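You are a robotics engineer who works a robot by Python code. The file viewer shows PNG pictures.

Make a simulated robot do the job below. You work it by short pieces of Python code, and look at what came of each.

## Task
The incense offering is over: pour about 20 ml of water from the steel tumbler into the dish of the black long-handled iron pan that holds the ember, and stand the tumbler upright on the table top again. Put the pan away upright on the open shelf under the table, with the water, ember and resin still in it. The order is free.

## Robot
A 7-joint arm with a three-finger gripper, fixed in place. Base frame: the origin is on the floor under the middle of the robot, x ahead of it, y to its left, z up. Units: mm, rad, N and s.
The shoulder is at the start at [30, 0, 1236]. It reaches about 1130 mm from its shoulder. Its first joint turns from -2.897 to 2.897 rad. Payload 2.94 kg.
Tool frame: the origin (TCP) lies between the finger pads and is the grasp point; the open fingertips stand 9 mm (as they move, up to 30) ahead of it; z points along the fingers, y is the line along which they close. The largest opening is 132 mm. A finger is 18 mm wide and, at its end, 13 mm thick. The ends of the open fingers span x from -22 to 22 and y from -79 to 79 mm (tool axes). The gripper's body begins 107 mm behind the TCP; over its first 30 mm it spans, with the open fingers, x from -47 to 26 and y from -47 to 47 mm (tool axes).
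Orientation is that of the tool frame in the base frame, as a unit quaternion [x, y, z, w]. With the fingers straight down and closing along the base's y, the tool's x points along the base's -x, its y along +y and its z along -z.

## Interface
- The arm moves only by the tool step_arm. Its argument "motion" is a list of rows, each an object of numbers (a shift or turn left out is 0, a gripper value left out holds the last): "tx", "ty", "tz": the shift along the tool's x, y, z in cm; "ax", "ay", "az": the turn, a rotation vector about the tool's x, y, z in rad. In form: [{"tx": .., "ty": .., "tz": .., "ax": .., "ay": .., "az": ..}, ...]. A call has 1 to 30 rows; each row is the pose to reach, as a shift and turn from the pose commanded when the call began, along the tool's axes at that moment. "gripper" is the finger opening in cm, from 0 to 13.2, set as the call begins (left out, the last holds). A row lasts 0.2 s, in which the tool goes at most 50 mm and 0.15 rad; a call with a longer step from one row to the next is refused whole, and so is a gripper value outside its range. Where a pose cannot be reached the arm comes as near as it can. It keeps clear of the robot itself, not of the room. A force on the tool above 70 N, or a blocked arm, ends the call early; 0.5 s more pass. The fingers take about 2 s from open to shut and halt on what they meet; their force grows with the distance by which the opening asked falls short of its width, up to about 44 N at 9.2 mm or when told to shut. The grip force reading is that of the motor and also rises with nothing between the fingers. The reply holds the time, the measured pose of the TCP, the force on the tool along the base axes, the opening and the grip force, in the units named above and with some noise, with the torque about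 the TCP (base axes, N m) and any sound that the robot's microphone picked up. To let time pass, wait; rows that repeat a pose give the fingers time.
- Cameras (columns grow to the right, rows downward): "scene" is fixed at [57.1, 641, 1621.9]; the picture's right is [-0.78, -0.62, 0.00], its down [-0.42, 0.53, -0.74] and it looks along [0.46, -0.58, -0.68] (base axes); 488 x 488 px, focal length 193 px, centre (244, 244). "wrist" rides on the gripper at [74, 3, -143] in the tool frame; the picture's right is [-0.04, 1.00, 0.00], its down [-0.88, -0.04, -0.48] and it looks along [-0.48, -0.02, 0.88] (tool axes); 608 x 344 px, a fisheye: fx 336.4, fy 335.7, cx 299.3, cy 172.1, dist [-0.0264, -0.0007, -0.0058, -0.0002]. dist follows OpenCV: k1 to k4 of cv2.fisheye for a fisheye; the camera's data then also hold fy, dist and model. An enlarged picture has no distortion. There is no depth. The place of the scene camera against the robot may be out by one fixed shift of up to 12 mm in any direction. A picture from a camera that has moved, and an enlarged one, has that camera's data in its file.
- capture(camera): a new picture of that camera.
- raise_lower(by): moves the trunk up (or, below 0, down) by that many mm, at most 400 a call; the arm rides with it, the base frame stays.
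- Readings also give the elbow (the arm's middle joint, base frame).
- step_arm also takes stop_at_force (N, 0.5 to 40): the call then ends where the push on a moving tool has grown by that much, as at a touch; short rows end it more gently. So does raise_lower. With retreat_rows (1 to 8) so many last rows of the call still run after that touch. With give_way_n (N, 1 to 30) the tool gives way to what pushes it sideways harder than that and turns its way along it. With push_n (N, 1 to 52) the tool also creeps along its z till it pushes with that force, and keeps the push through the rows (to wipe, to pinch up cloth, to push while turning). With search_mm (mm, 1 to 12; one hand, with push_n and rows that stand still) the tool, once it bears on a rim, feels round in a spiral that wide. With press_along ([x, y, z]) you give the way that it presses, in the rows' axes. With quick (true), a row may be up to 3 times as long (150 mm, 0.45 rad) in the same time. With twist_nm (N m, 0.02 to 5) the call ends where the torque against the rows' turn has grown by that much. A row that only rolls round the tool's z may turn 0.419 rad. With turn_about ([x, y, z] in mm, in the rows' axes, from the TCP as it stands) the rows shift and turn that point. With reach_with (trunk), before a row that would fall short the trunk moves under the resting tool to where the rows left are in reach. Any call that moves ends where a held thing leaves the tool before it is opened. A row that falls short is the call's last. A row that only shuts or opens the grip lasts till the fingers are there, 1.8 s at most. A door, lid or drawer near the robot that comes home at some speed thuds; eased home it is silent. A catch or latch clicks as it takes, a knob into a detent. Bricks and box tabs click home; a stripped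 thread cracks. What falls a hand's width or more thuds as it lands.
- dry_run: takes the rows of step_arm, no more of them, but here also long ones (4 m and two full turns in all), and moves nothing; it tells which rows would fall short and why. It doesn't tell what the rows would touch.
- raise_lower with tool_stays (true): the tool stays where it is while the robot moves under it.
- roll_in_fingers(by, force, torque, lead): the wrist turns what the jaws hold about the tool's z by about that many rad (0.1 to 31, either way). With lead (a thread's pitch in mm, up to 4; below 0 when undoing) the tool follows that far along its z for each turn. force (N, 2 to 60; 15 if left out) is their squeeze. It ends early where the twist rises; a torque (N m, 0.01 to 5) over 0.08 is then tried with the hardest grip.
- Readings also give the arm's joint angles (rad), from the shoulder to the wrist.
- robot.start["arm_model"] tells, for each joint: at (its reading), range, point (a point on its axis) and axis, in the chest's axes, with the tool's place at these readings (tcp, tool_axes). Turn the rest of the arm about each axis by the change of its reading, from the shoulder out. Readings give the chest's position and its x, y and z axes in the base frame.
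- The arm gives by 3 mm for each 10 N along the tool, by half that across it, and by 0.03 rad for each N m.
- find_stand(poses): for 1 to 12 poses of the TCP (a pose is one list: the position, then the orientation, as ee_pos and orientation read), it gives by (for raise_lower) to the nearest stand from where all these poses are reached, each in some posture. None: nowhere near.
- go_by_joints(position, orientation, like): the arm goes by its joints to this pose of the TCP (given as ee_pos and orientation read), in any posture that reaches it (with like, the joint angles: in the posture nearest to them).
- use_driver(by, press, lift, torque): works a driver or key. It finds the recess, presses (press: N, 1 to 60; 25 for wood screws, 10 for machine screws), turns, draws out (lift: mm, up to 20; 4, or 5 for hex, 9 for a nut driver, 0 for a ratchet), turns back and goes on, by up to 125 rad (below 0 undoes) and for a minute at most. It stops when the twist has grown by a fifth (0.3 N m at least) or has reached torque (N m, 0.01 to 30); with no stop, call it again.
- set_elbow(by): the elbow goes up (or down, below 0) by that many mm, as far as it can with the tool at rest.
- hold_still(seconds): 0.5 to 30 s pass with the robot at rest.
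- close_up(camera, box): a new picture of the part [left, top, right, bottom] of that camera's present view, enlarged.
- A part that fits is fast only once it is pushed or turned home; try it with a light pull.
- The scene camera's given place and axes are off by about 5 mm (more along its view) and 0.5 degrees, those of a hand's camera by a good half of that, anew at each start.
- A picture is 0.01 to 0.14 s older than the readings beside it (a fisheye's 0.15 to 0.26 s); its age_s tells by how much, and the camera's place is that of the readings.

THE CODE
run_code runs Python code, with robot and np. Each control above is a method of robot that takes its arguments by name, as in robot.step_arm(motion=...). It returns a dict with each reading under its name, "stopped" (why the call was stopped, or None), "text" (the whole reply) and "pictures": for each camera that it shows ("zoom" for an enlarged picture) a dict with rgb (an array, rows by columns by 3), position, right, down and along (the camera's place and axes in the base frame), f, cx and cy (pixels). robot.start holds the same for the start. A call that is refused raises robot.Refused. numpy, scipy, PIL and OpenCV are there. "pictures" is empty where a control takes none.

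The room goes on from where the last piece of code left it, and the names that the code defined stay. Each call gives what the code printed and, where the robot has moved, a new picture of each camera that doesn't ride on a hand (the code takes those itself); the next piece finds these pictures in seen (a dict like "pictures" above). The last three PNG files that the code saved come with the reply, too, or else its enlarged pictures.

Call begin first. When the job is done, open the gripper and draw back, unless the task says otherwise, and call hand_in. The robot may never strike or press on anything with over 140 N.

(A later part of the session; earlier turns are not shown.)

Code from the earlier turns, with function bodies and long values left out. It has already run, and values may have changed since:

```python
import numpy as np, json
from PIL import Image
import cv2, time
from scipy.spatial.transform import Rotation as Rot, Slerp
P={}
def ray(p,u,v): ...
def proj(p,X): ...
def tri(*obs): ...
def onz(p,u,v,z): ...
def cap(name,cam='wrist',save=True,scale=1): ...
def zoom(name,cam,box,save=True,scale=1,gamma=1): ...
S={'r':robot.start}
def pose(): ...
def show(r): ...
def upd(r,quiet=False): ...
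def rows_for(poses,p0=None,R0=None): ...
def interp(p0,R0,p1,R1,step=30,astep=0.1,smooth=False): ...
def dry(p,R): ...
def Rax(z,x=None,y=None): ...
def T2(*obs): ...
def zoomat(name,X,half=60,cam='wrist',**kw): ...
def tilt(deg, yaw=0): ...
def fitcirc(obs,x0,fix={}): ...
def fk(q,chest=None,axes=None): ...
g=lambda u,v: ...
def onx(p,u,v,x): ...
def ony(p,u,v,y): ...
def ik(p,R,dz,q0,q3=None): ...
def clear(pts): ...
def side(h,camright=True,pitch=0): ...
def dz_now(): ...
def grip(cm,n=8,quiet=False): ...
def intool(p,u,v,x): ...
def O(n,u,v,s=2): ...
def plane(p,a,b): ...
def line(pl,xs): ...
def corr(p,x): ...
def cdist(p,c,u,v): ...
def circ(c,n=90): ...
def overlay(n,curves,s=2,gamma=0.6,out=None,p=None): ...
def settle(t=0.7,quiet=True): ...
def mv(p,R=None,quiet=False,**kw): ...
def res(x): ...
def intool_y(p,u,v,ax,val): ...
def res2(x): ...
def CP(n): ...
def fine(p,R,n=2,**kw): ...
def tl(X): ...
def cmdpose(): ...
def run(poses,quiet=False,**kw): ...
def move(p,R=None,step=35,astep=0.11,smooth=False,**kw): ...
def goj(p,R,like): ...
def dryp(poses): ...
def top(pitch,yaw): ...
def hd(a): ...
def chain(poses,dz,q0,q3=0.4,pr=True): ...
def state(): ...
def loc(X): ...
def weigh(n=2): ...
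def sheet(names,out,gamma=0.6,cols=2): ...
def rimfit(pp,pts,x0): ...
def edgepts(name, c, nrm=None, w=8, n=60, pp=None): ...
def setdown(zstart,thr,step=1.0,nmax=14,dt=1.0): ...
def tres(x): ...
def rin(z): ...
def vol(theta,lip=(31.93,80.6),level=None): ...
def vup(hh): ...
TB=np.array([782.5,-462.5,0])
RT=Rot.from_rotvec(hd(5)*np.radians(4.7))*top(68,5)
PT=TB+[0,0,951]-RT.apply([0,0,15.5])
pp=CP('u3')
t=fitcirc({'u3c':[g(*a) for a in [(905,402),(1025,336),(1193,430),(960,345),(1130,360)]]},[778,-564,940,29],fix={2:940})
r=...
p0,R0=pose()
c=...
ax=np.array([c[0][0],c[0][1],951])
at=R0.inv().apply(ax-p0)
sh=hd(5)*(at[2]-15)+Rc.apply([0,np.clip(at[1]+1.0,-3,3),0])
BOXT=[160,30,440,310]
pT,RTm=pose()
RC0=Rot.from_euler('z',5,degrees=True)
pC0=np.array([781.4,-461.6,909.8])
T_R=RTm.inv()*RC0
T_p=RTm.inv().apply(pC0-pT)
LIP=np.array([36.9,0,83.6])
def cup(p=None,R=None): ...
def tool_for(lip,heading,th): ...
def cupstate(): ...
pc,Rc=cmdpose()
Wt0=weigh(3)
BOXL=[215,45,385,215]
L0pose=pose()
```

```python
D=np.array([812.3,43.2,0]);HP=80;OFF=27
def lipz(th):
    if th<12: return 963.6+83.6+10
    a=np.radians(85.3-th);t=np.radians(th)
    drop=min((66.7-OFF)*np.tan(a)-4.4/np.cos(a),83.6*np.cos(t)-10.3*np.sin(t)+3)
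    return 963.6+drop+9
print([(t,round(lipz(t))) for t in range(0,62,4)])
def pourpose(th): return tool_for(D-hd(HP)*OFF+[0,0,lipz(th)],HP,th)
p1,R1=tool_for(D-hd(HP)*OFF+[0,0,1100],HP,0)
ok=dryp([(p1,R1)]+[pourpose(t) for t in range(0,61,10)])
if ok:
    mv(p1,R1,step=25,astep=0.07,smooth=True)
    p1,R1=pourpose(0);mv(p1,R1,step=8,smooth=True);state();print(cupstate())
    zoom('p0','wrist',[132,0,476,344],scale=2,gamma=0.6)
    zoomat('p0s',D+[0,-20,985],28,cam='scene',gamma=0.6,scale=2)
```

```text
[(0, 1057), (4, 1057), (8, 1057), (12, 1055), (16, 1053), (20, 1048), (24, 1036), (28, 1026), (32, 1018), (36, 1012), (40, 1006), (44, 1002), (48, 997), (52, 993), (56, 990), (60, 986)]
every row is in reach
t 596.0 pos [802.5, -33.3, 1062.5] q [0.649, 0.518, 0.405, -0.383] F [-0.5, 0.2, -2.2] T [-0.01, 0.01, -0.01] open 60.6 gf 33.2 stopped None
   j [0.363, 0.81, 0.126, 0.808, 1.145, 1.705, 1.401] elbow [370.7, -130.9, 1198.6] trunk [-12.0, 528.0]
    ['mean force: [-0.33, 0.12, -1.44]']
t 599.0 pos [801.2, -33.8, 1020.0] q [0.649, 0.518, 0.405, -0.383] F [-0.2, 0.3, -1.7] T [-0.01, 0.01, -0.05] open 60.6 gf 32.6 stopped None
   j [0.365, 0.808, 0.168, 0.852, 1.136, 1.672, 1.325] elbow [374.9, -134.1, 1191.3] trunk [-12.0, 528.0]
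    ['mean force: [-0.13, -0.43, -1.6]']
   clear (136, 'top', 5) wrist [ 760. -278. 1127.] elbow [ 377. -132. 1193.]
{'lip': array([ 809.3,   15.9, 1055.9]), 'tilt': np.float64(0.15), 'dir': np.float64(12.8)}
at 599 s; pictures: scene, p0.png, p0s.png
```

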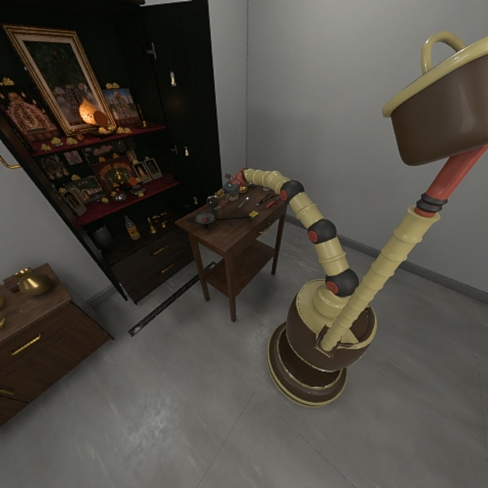

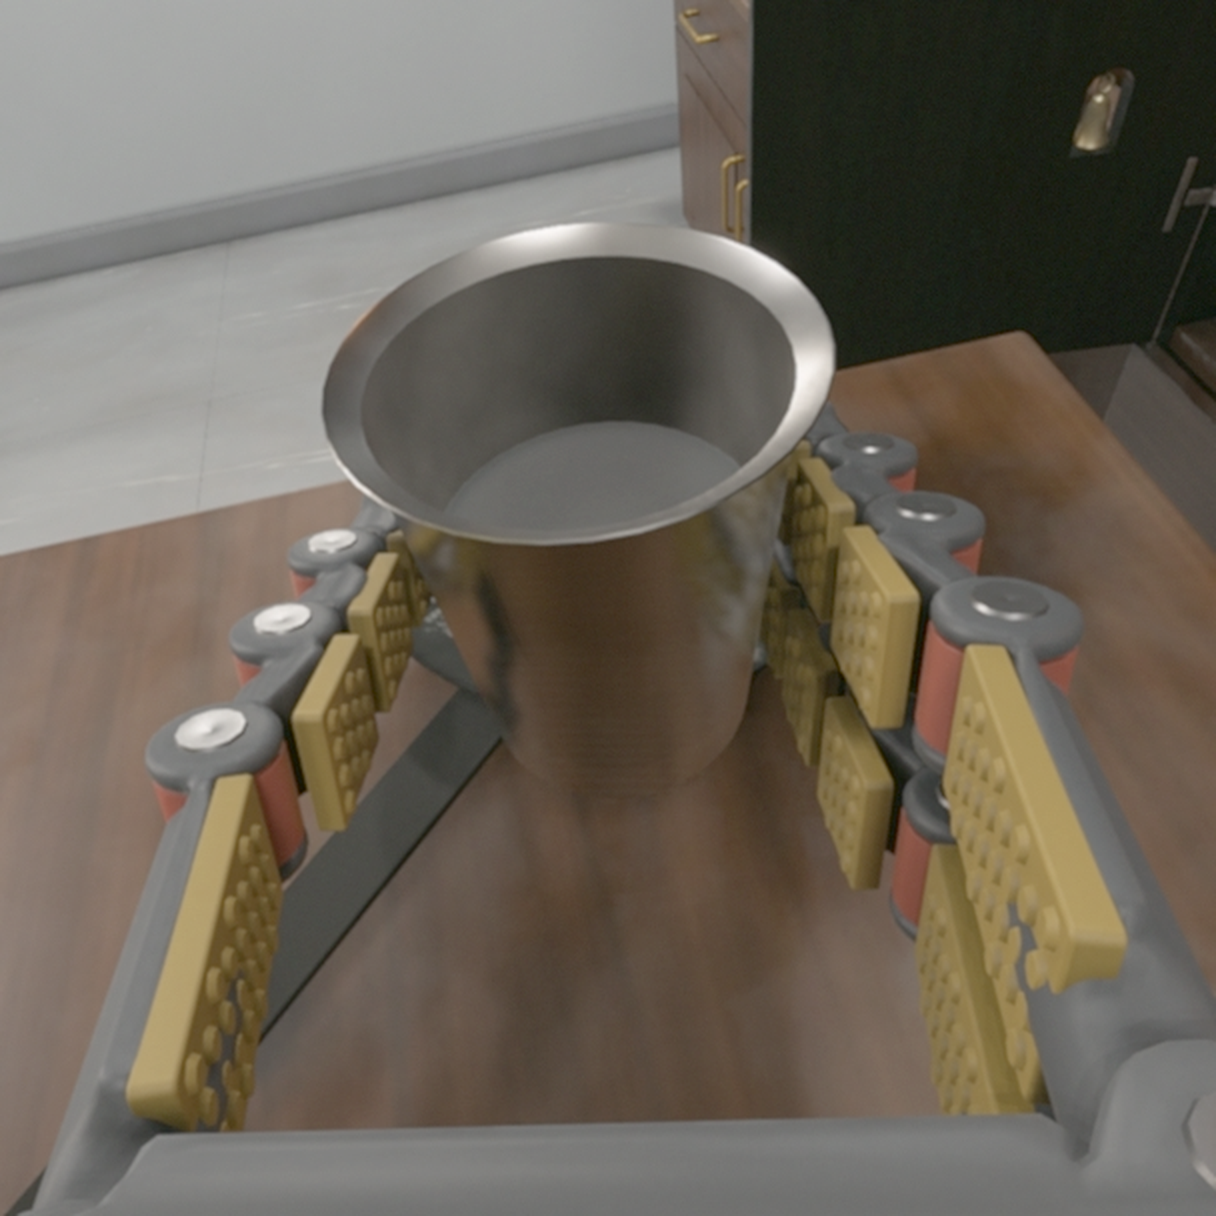

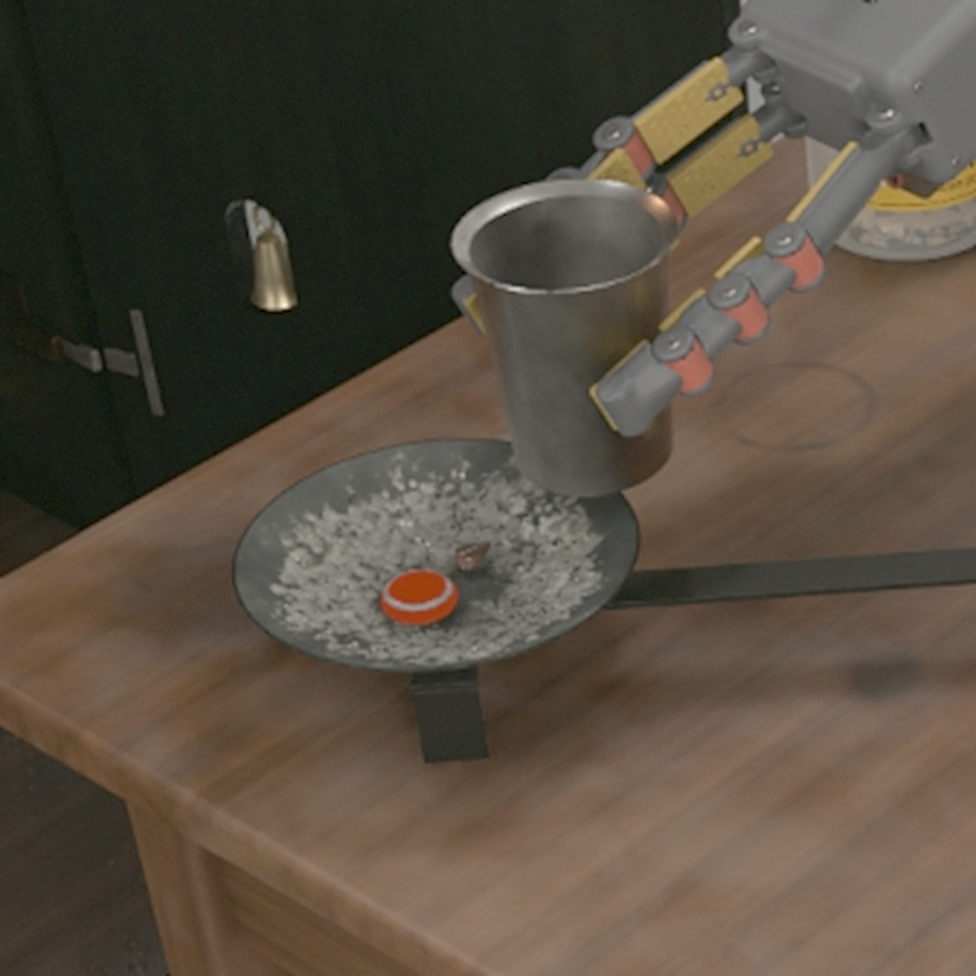

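```python
zoom('L0b','wrist',BOXL,save=False);L0bpose=pose()
S['th']=0
def tiltto(th,rate=2.0,quiet=True):
    t0=S['th'];n=int(np.ceil(abs(th-t0)/rate*1.571))+1
    ps=[pourpose(t0+(th-t0)*(1-np.cos(np.pi*(i+1)/n))/2) for i in range(n)]
    r=run(ps,quiet=True);S['th']=th;return r
def look(tag):
    zoom(tag+'w','wrist',[190,0,410,220],save=False)
    zoomat(tag+'s',D+[0,-10,975],22,cam='scene',save=False)
    a=(255*(P[tag+'w']['rgb']/255.)**.65).astype(np.uint8);b=cv2.resize((255*(P[tag+'s']['rgb']/255.)**.65).astype(np.uint8),(608,608),interpolation=cv2.INTER_CUBIC)
    Image.fromarray(np.hstack([a,b])).save(tag+'.png')
tiltto(25);r=settle(1);print(cupstate(),r['mean force']);look('q25')
if abs(r['mean force'][2]+1.68)<0.7:
    tiltto(40,1.2);r=settle(2);print(cupstate(),r['mean force']);look('q40');state();show(r)
```

```text
{'lip': array([ 809.3,   17.2, 1031. ]), 'tilt': np.float64(25.03), 'dir': np.float64(79.6)} [0.37, -0.16, -1.49]
{'lip': array([ 809.4,   16.6, 1004.7]), 'tilt': np.float64(40.18), 'dir': np.float64(80.3)} [0.05, 0.03, -1.75]
   clear (226, 'top', 5) wrist [ 781. -168. 1252.] elbow [ 377.  -77. 1222.]
t 610.6 pos [799.7, -44.2, 1009.7] q [0.761, 0.603, 0.167, -0.171] F [-0.1, 0.6, -1.8] T [0.0, 0.0, 0.0] open 60.6 gf 33.3 stopped None
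   j [0.222, 0.782, 0.065, 0.749, 0.483, 1.597, 1.58] elbow [374.9, -80.0, 1223.8] trunk [-12.0, 528.0]
    ['mean force: [0.05, 0.03, -1.75]']
at 611 s; pictures: scene, q25.png, q40.png
```

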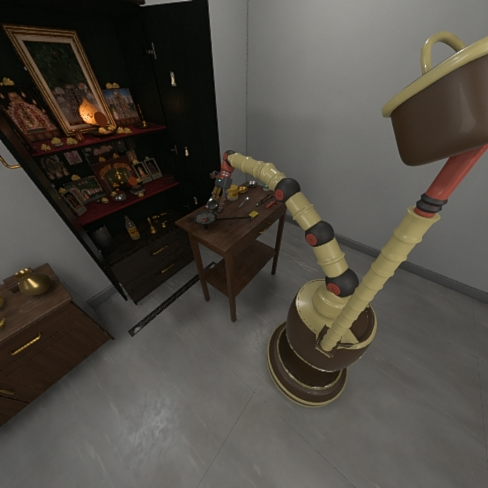

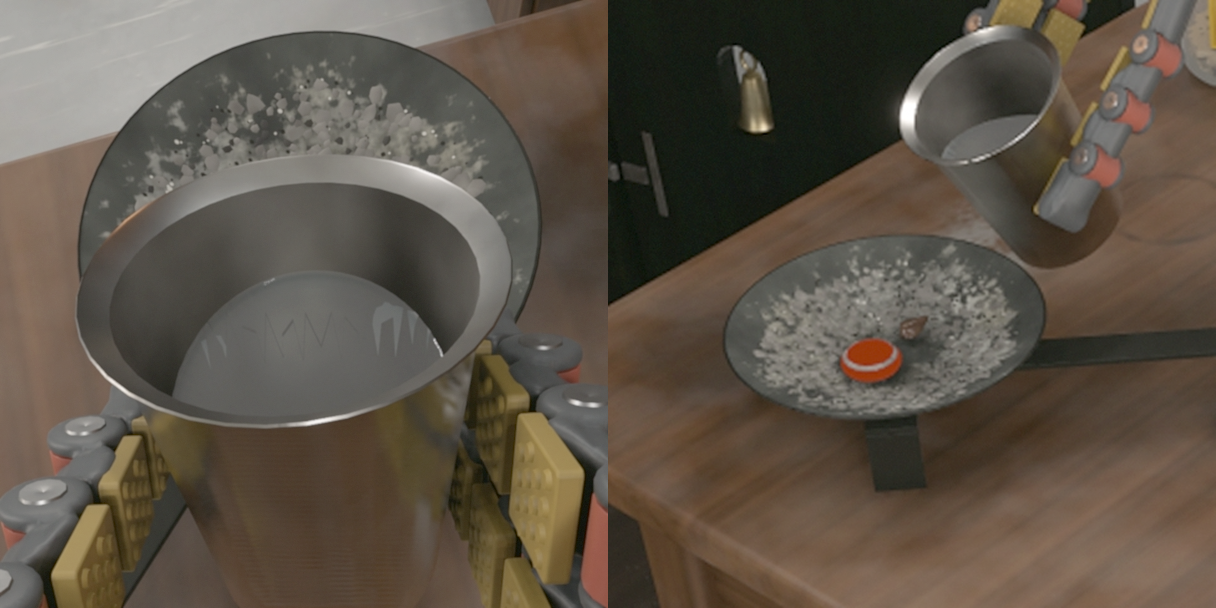

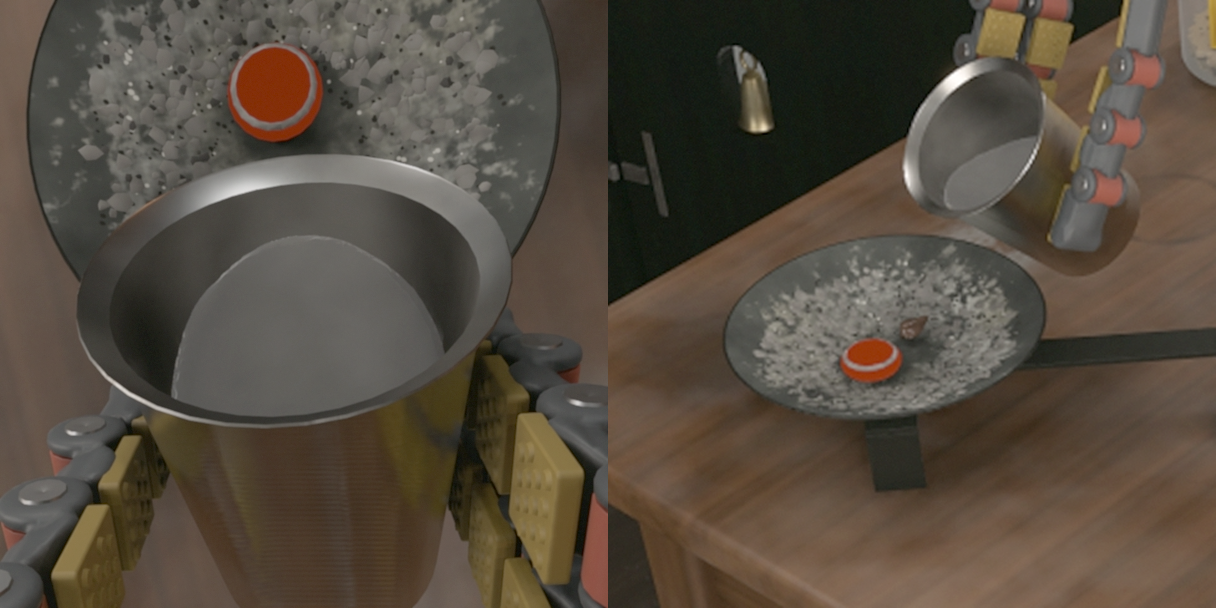

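```python
aa=np.linspace(0,2*np.pi,72,endpoint=False)
CUPPTS=np.vstack([np.stack([(26.3+0.078*z)*np.cos(aa),(26.3+0.078*z)*np.sin(aa),z+0*aa],1) for z in np.linspace(0,80,41)])
def lipz2(th,off):
    Rc=Rot.from_euler('y',th,degrees=True);X=Rc.apply(CUPPTS-LIP)+[-off,0,0]
    rr=np.hypot(X[:,0],X[:,1]);zs=np.where(rr<70,947.5+146-np.sqrt(146**2-np.minimum(rr+3,66.7)**2),912);zs=np.where(rr<28,959,zs)
    return (zs-X[:,2]).max()+7
OFF=-16
print([(t,round(lipz2(t,OFF))) for t in range(0,62,4)])
def pourpose(th): return tool_for(D-hd(HP)*OFF+[0,0,lipz2(th,OFF)],HP,th)
pc,Rc=cmdpose();p1,R1=pourpose(40)
mv([pc[0],pc[1],p1[2]+6],Rc,step=4,smooth=True,quiet=True)
mv(p1+[0,0,6],R1,step=5,smooth=True,quiet=True)
mv(p1,R1,step=3,smooth=True,quiet=True)
def edge_z(name,u,v,p_R=None):
    pc_,Rc_=cup(*p_R) if p_R else cup()
    o,d=ray(CP(name),u,v);o=Rc_.inv().apply(o-pc_);d=Rc_.inv().apply(d)
    s=np.linspace(100,300,4001);X=o+d*s[:,None];e=np.hypot(X[:,0],X[:,1])-rin(X[:,2]);i=np.where((e[:-1]<0)&(e[1:]>=0))[0][-1];return X[i]
tiltto(45,0.8);r=settle(2);print(cupstate(),r['mean force']);look('q45')
```

```text
[(0, 1050), (4, 1049), (8, 1047), (12, 1046), (16, 1043), (20, 1041), (24, 1038), (28, 1028), (32, 1025), (36, 1023), (40, 1020), (44, 1017), (48, 1014), (52, 1010), (56, 1006), (60, 1002)]
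{'lip': array([ 817. ,   59.5, 1013.9]), 'tilt': np.float64(45.43), 'dir': np.float64(80.1)} [-0.12, -0.05, -1.84]
at 625 s; pictures: scene, q45.png
```

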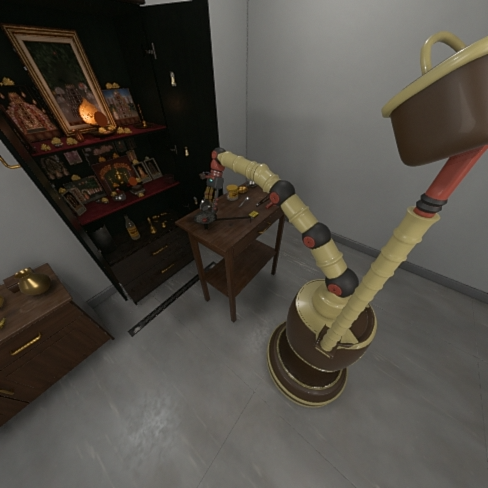

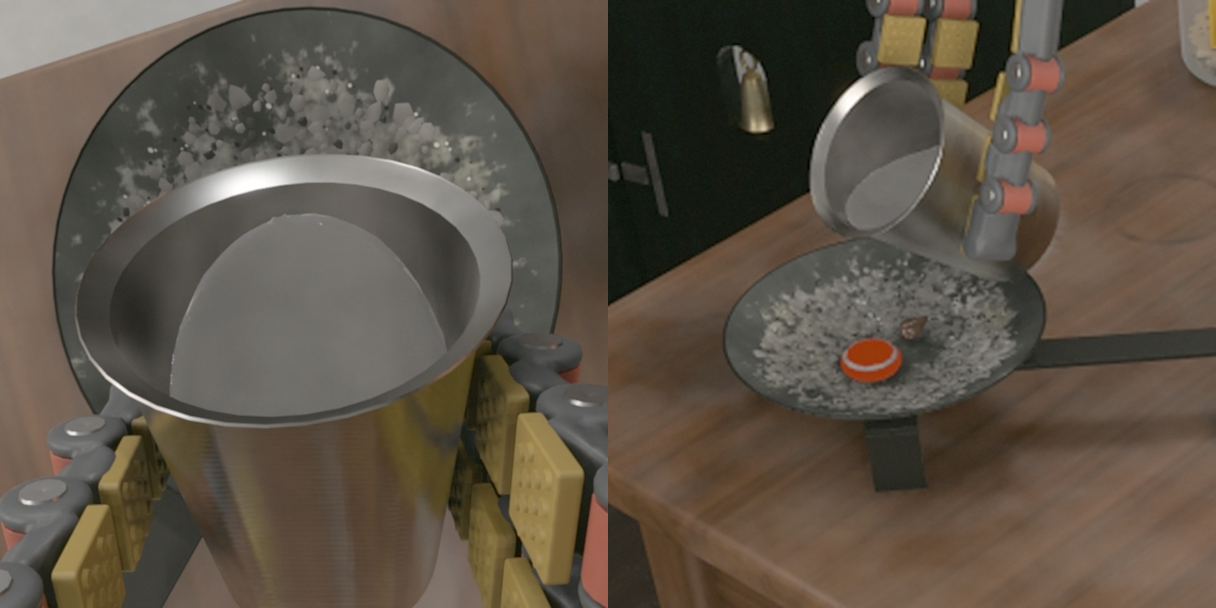

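```python
print('lip',edge_z('q45w',315,183),'edge',edge_z('q45w',305,214))
def edge_z2(name,u,v):
    # camera and tumbler are fixed to each other: use any picture with the present box
    return edge_z('q45w',u,v)
for th,uv in [(25.03,(310,271)),(40.18,(308,236)),(45.43,(305,214))]:
    X=edge_z('q45w',*uv);t=np.radians(th);lev=X[2]*np.cos(t)-X[0]*np.sin(t);print(th,X,vol(th,level=lev))
X=edge_z('L0',*g(660,478),p_R=L0pose);print('upright',X,vup(X[2]),'lip',edge_z('L0',*g(650,85),p_R=L0pose))
```

```text
lip [31.483 -5.838 81.76 ] edge [31.302 -3.179 75.376]
25.03 [30.276 -2.829 62.357] 111.76513659957811
40.18 [30.915 -3.268 70.499] 103.10953941879949
45.43 [31.302 -3.179 75.376] 102.01462379342081
upright [29.164 -4.113 50.545] 117.36174108207223 lip [31.496 -6.498 83.614]
at 625 s; pictures: none, as the robot has not moved
```

```python
tiltto(48,0.6);r=settle(3);print(cupstate(),r['mean force']);look('q48')
tiltto(50,0.5);r=settle(0.5);look('q50a');r=settle(3);print(cupstate(),r['mean force']);look('q50')
```

```text
{'lip': array([ 817.1,   60.1, 1013.1]), 'tilt': np.float64(48.32), 'dir': np.float64(79.9)} [-0.1, 0.05, -1.77]
{'lip': array([ 815. ,   59.4, 1009.9]), 'tilt': np.float64(50.19), 'dir': np.float64(80.4)} [0.07, 0.02, -1.76]
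at 636 s; pictures: scene, q48.png, q50a.png, q50.png
```

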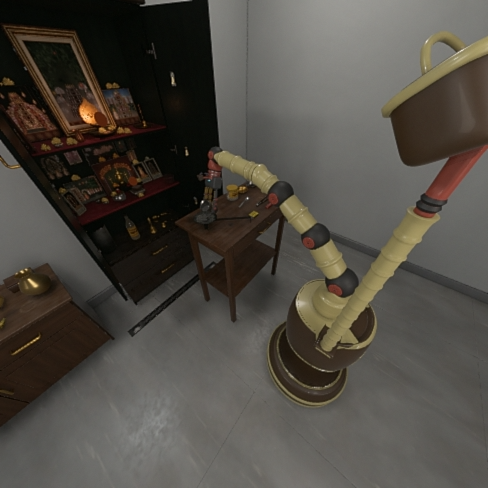

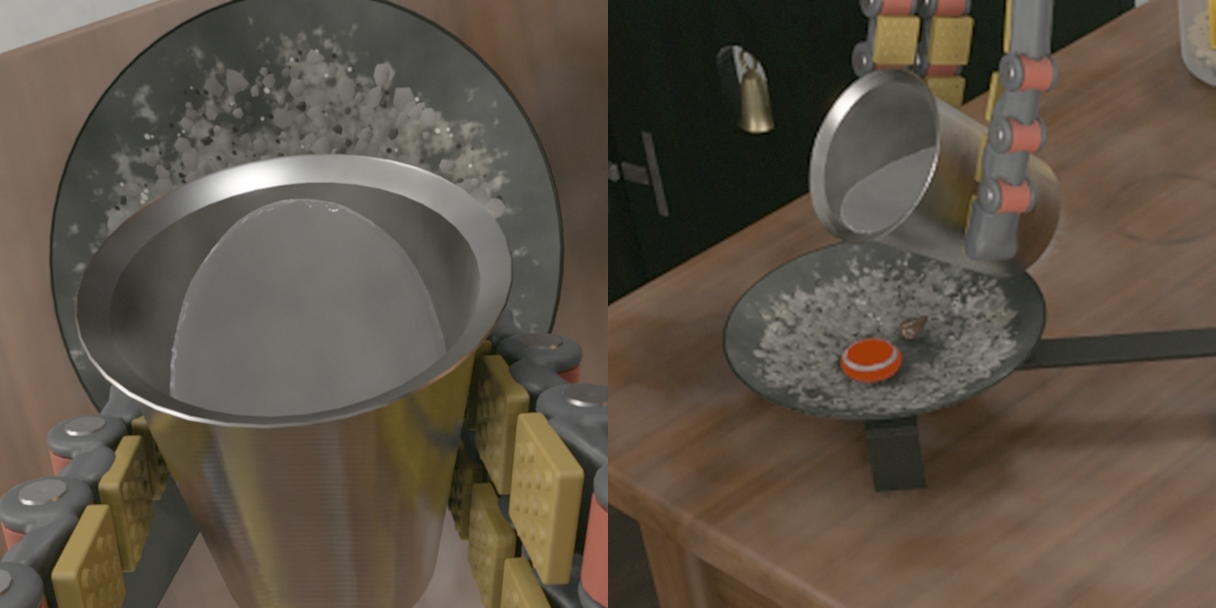

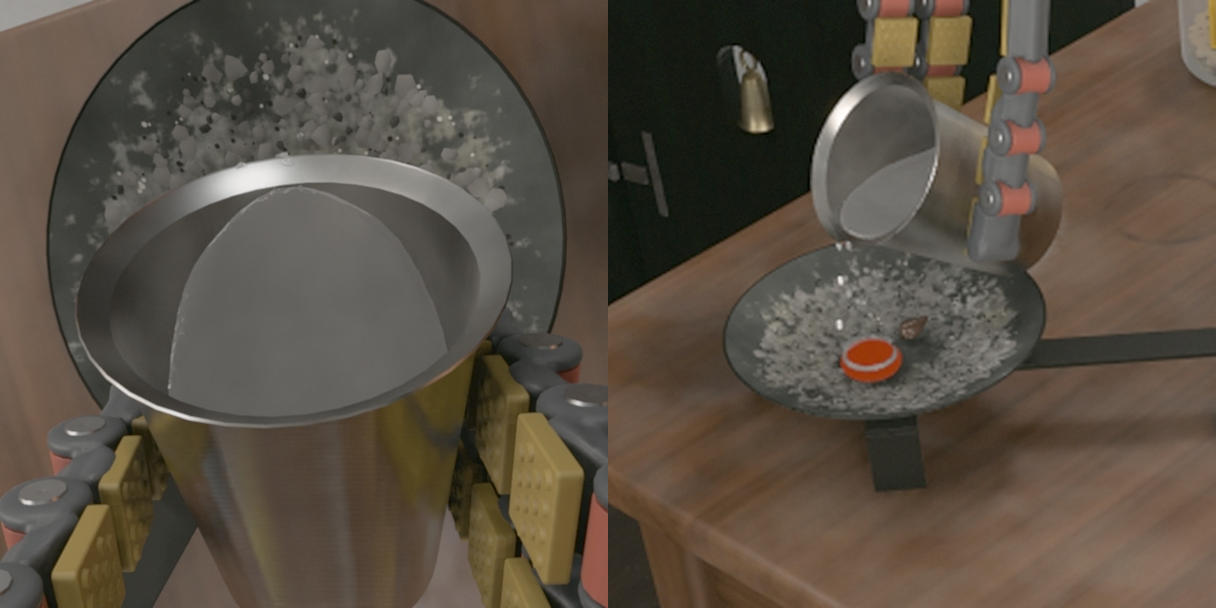

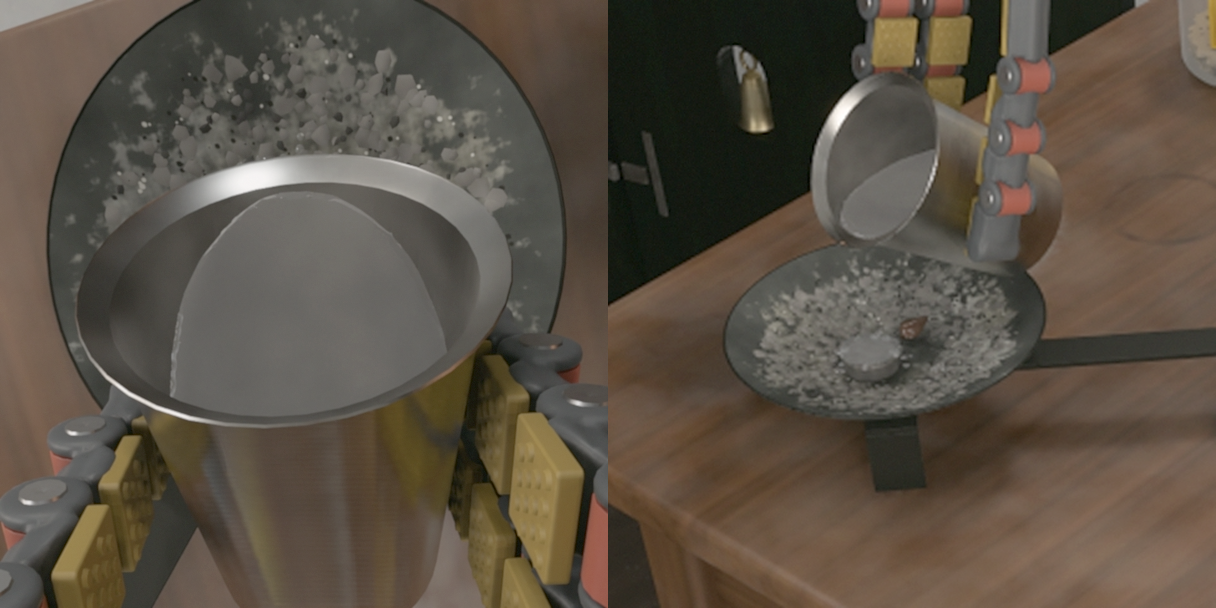

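```python
tiltto(53.3,0.5);look('q53a');r=settle(6);c53=cupstate();print(c53,r['mean force']);look('q53')
tiltto(40,1.2);tiltto(0,2.5);settle(4);print(cupstate())
zoom('L1','wrist',BOXL,scale=2,gamma=0.7);L1pose=pose()
```

```text
{'lip': array([ 817.7,   59. , 1008. ]), 'tilt': np.float64(53.47), 'dir': np.float64(80.3)} [0.02, 0.02, -1.51]
{'lip': array([ 813.9,   58.8, 1048.4]), 'tilt': np.float64(0.47), 'dir': np.float64(62.3)}
at 660 s; pictures: scene, q53a.png, q53.png, L1.png
```

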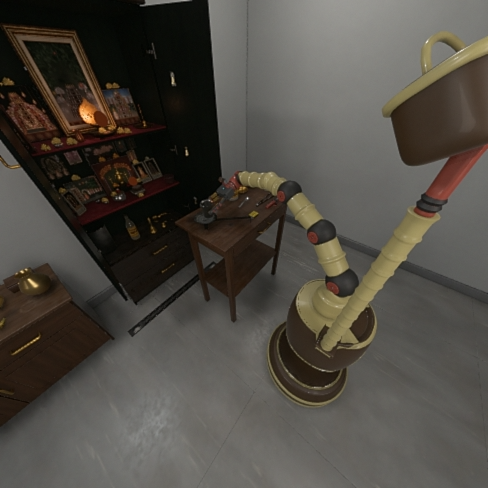

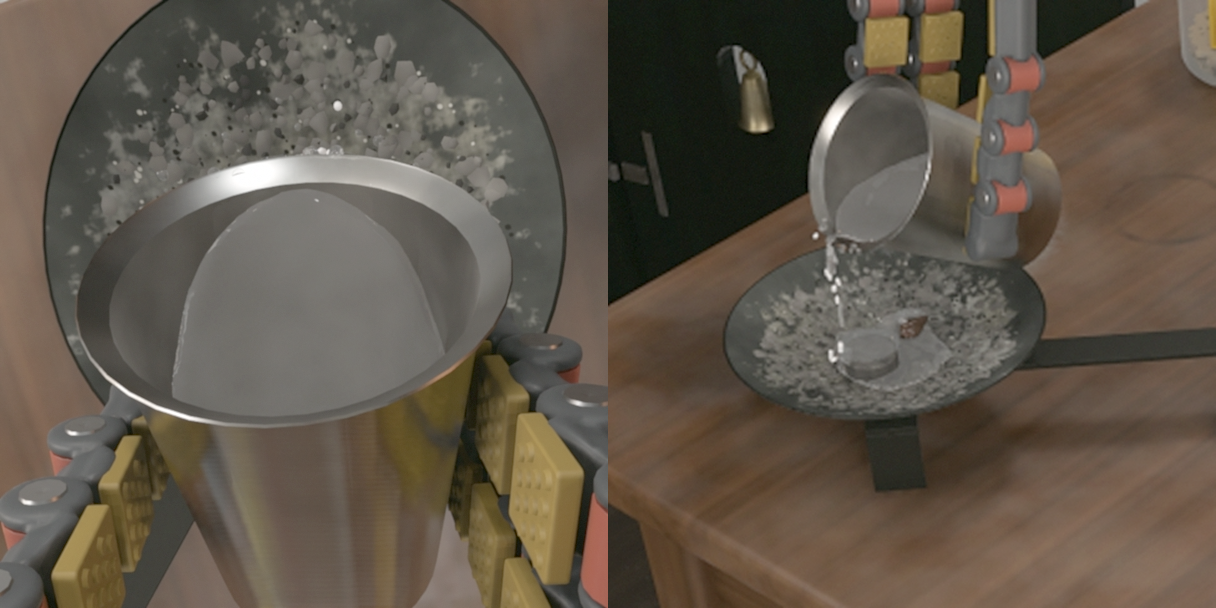

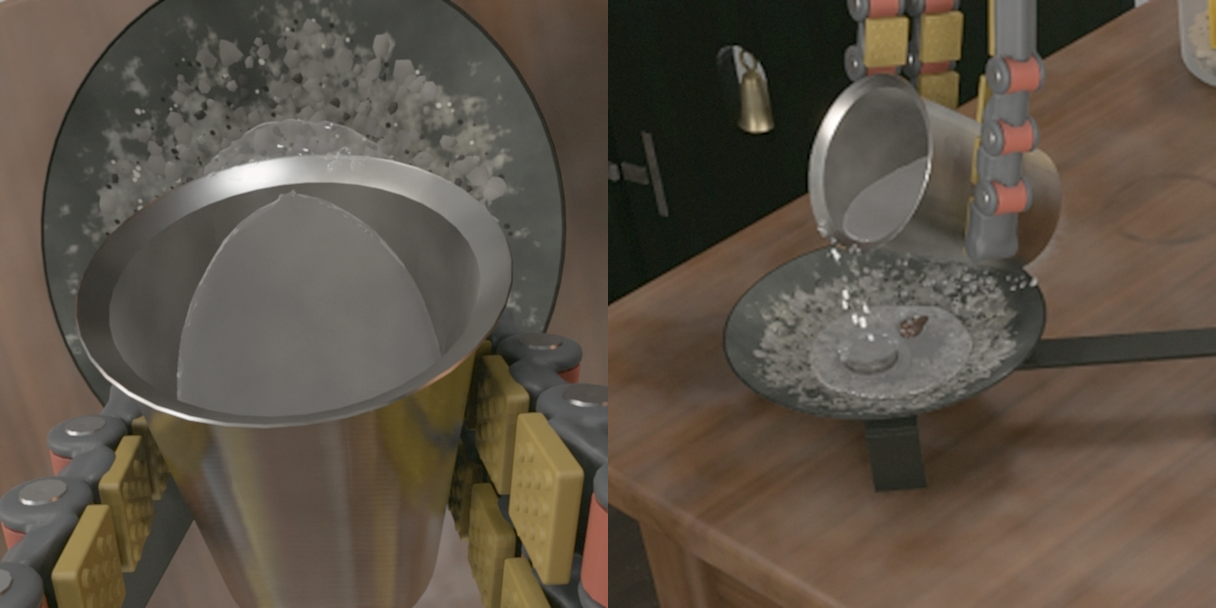

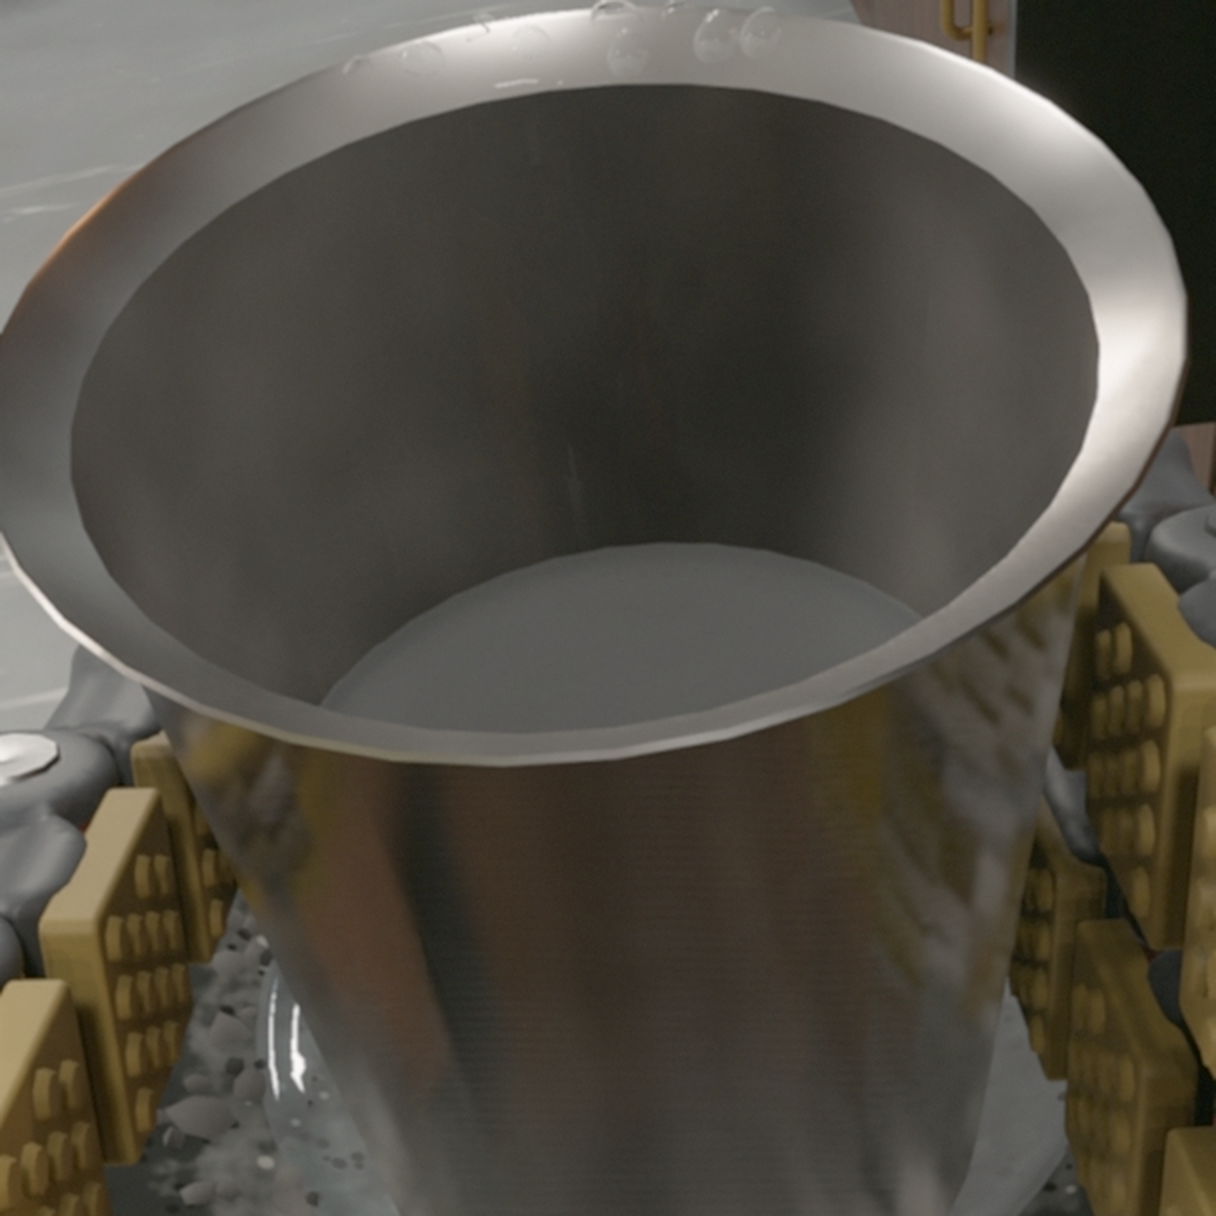

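```python
def level(uvs,ps):
    # the camera is fixed to the tumbler, so read every picture with L0's camera; correct for the present tilt
    up=cup(*ps)[1].inv().apply([0,0,1]);lipz_=edge_z('L0',*g(650,85),p_R=L0pose)[2];out=[]
    for uv in uvs:
        X=edge_z('L0',*g(*uv),p_R=L0pose);out.append(X@up/up[2]-(lipz_-80.6))
    return np.array(out)
l0=level([(660,478),(520,502),(820,498),(370,575),(920,548)],L0pose);l1=level([(670,542),(530,563),(820,563),(400,625),(900,602)],L1pose)
print(l0,l1,vup(l0.mean())-vup(l1.mean()),vup(l0[0])-vup(l1[0]))
pc,Rc=cmdpose()
mv(pc-hd(HP)*110+[0,0,40],Rc,step=12,smooth=True,quiet=True)
Wt1=weigh(3);print('poured by weight',(Wt1[2]-Wt0[2])/9.81*1000)
zoom('L1b','wrist',BOXL,scale=2,gamma=0.7);L1bpose=pose();print(cupstate())
zoomat('d1s',D+[0,0,950],18,cam='scene',gamma=0.65,scale=2)
```

```text
[47.523 47.129 47.828 46.737 47.715] [40.944 40.786 41.278 40.467 41.222] 16.966803772380402 17.320033034119746
mean force [[0.04, -0.01, -1.48], [0.0, -0.01, -1.5], [0.01, 0.0, -1.47]] [ 0.017 -0.007 -1.483]
poured by weight 20.04757050628609
{'lip': array([ 797.2,  -48. , 1088.5]), 'tilt': np.float64(0.47), 'dir': np.float64(62.3)}
at 755 s; pictures: scene, L1b.png, d1s.png
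```

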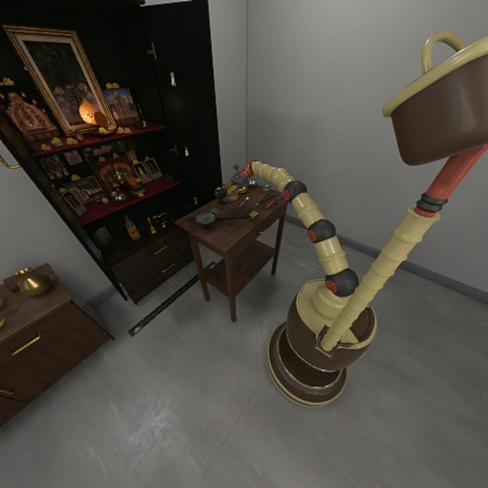

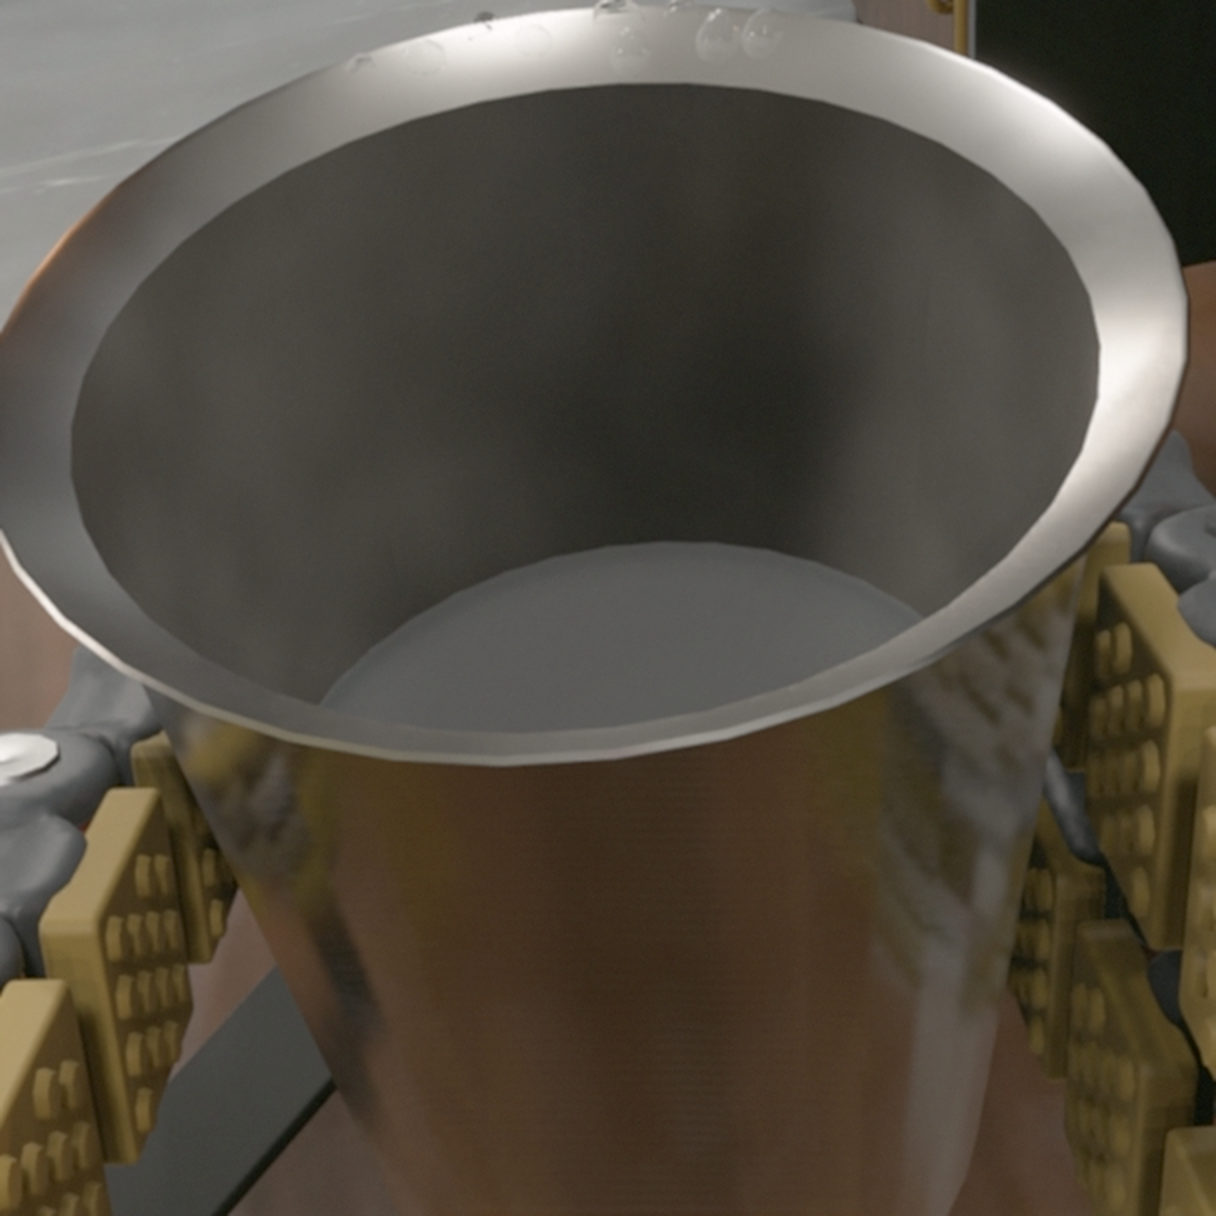

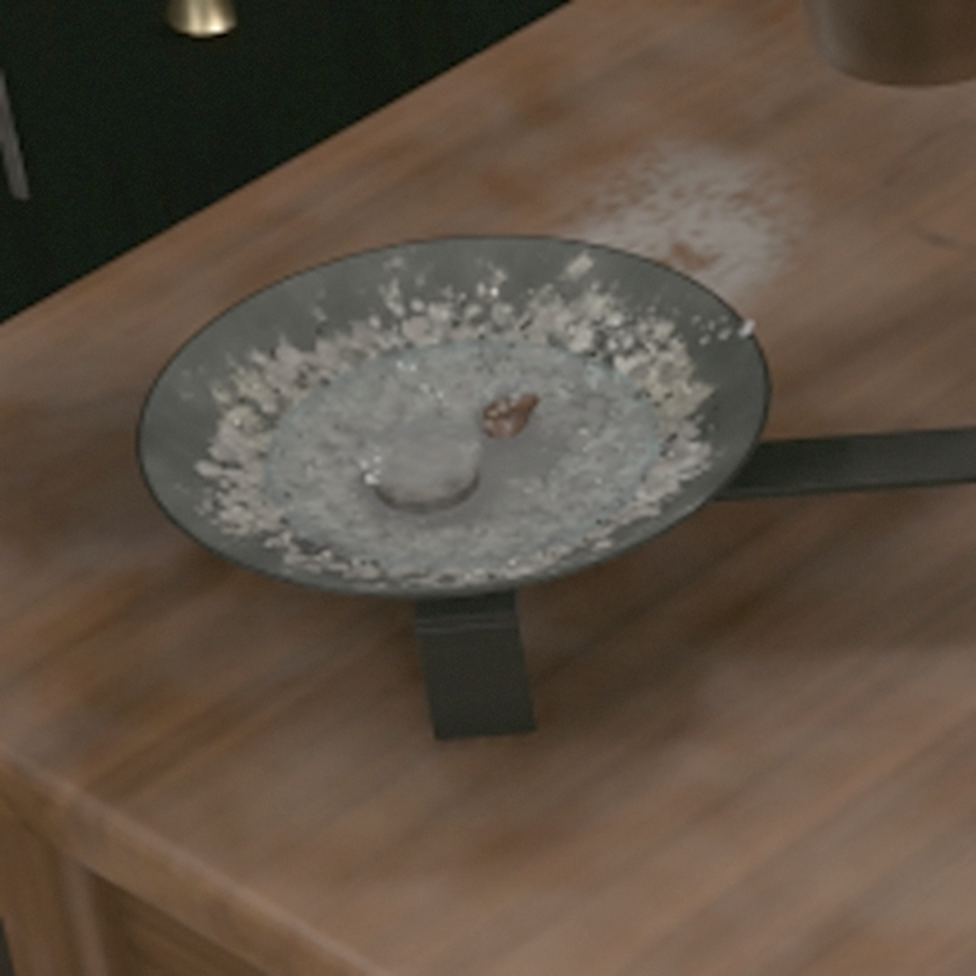

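```python
def viewpool(tag):
    p1,R1=tool_for(D-hd(HP)*85+[0,0,1075],HP,33)
    mv(p1,R1,step=10,astep=0.05,smooth=True,quiet=True);settle(1.5)
    zoom(tag,'wrist',[220,0,390,170],scale=2,gamma=0.7)
viewpool('pool1');print(cupstate())
```

```text
{'lip': array([ 799.6,  -38.4, 1073.6]), 'tilt': np.float64(33.29), 'dir': np.float64(80.1)}
at 762 s; pictures: scene, pool1.png
```

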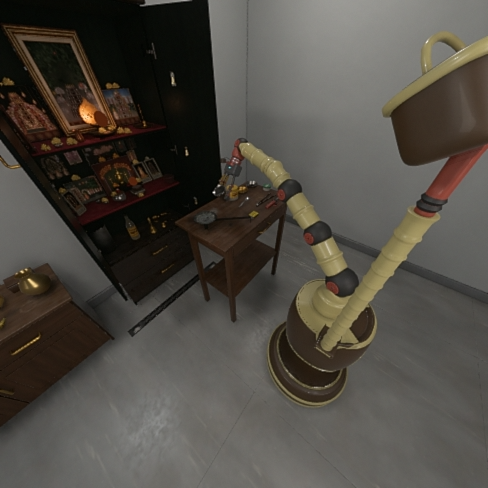

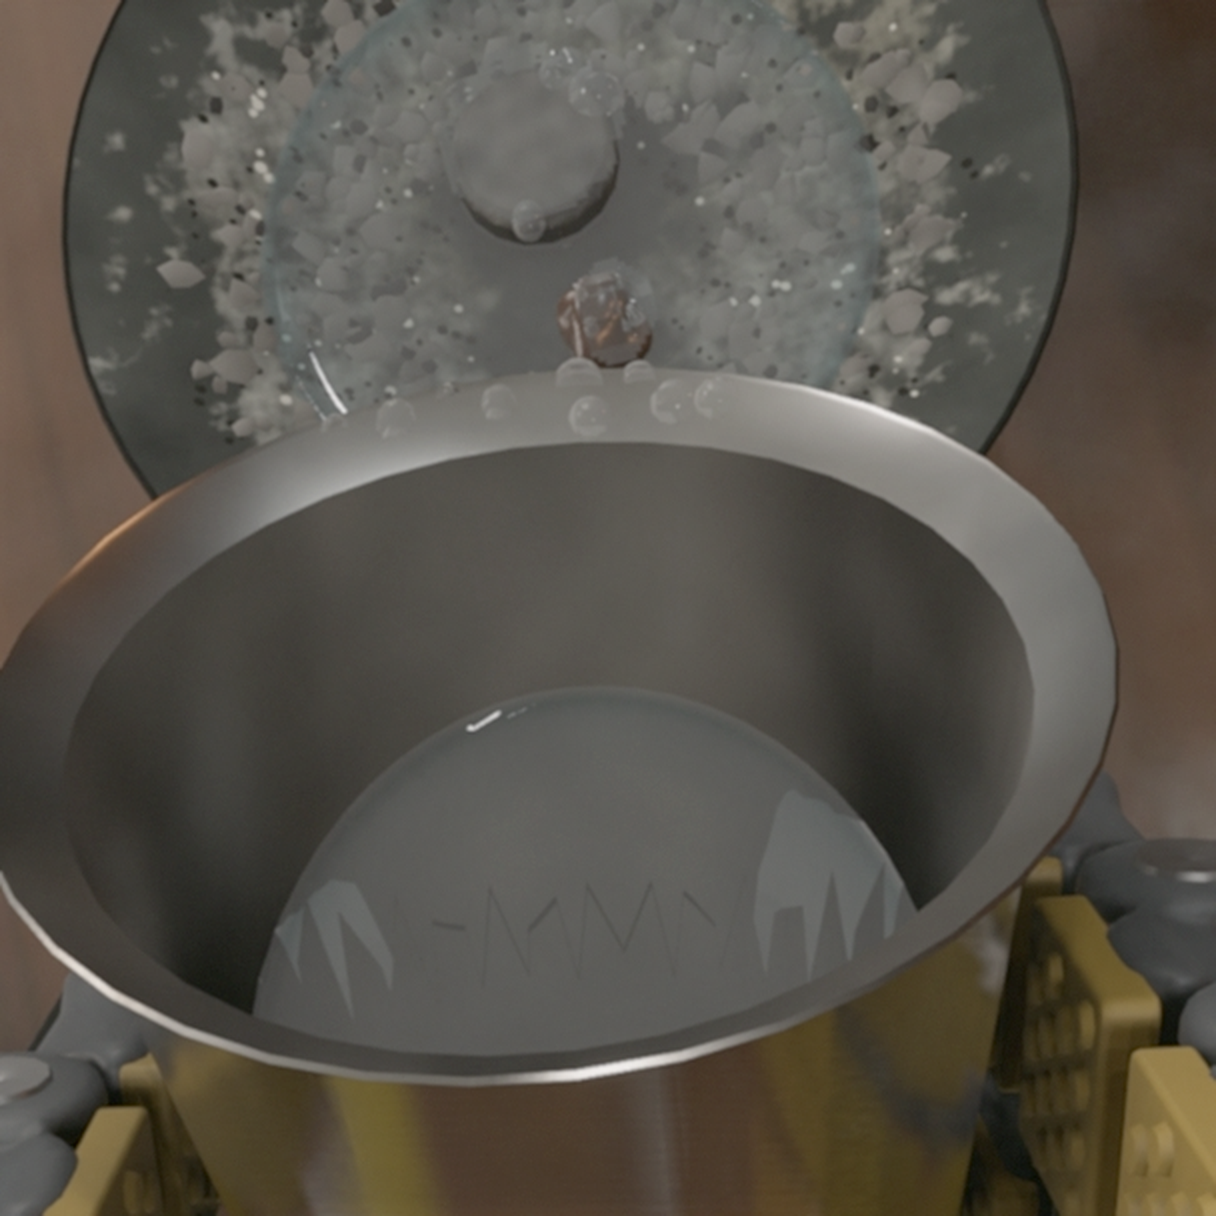

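```python
OFF=-28
p1,R1=pourpose(33)
mv(p1+[0,0,20],R1,step=8,smooth=True,quiet=True);mv(p1,R1,step=4,smooth=True,quiet=True)
S['th']=33
tiltto(49,1.2);settle(2)
tiltto(52.5,0.4);r=settle(2);print(cupstate());look('r1')
tiltto(53.4,0.25);r=settle(1.5);print(cupstate());look('r2')
r=settle(3);look('r3')
tiltto(45,1.0);settle(1)
```

```text
{'lip': array([ 819.4,   72.1, 1003.6]), 'tilt': np.float64(52.57), 'dir': np.float64(80.2)}
{'lip': array([ 819.1,   72.4, 1002.9]), 'tilt': np.float64(53.71), 'dir': np.float64(80.2)}
at 794 s; pictures: scene, r1.png, r2.png, r3.png
```

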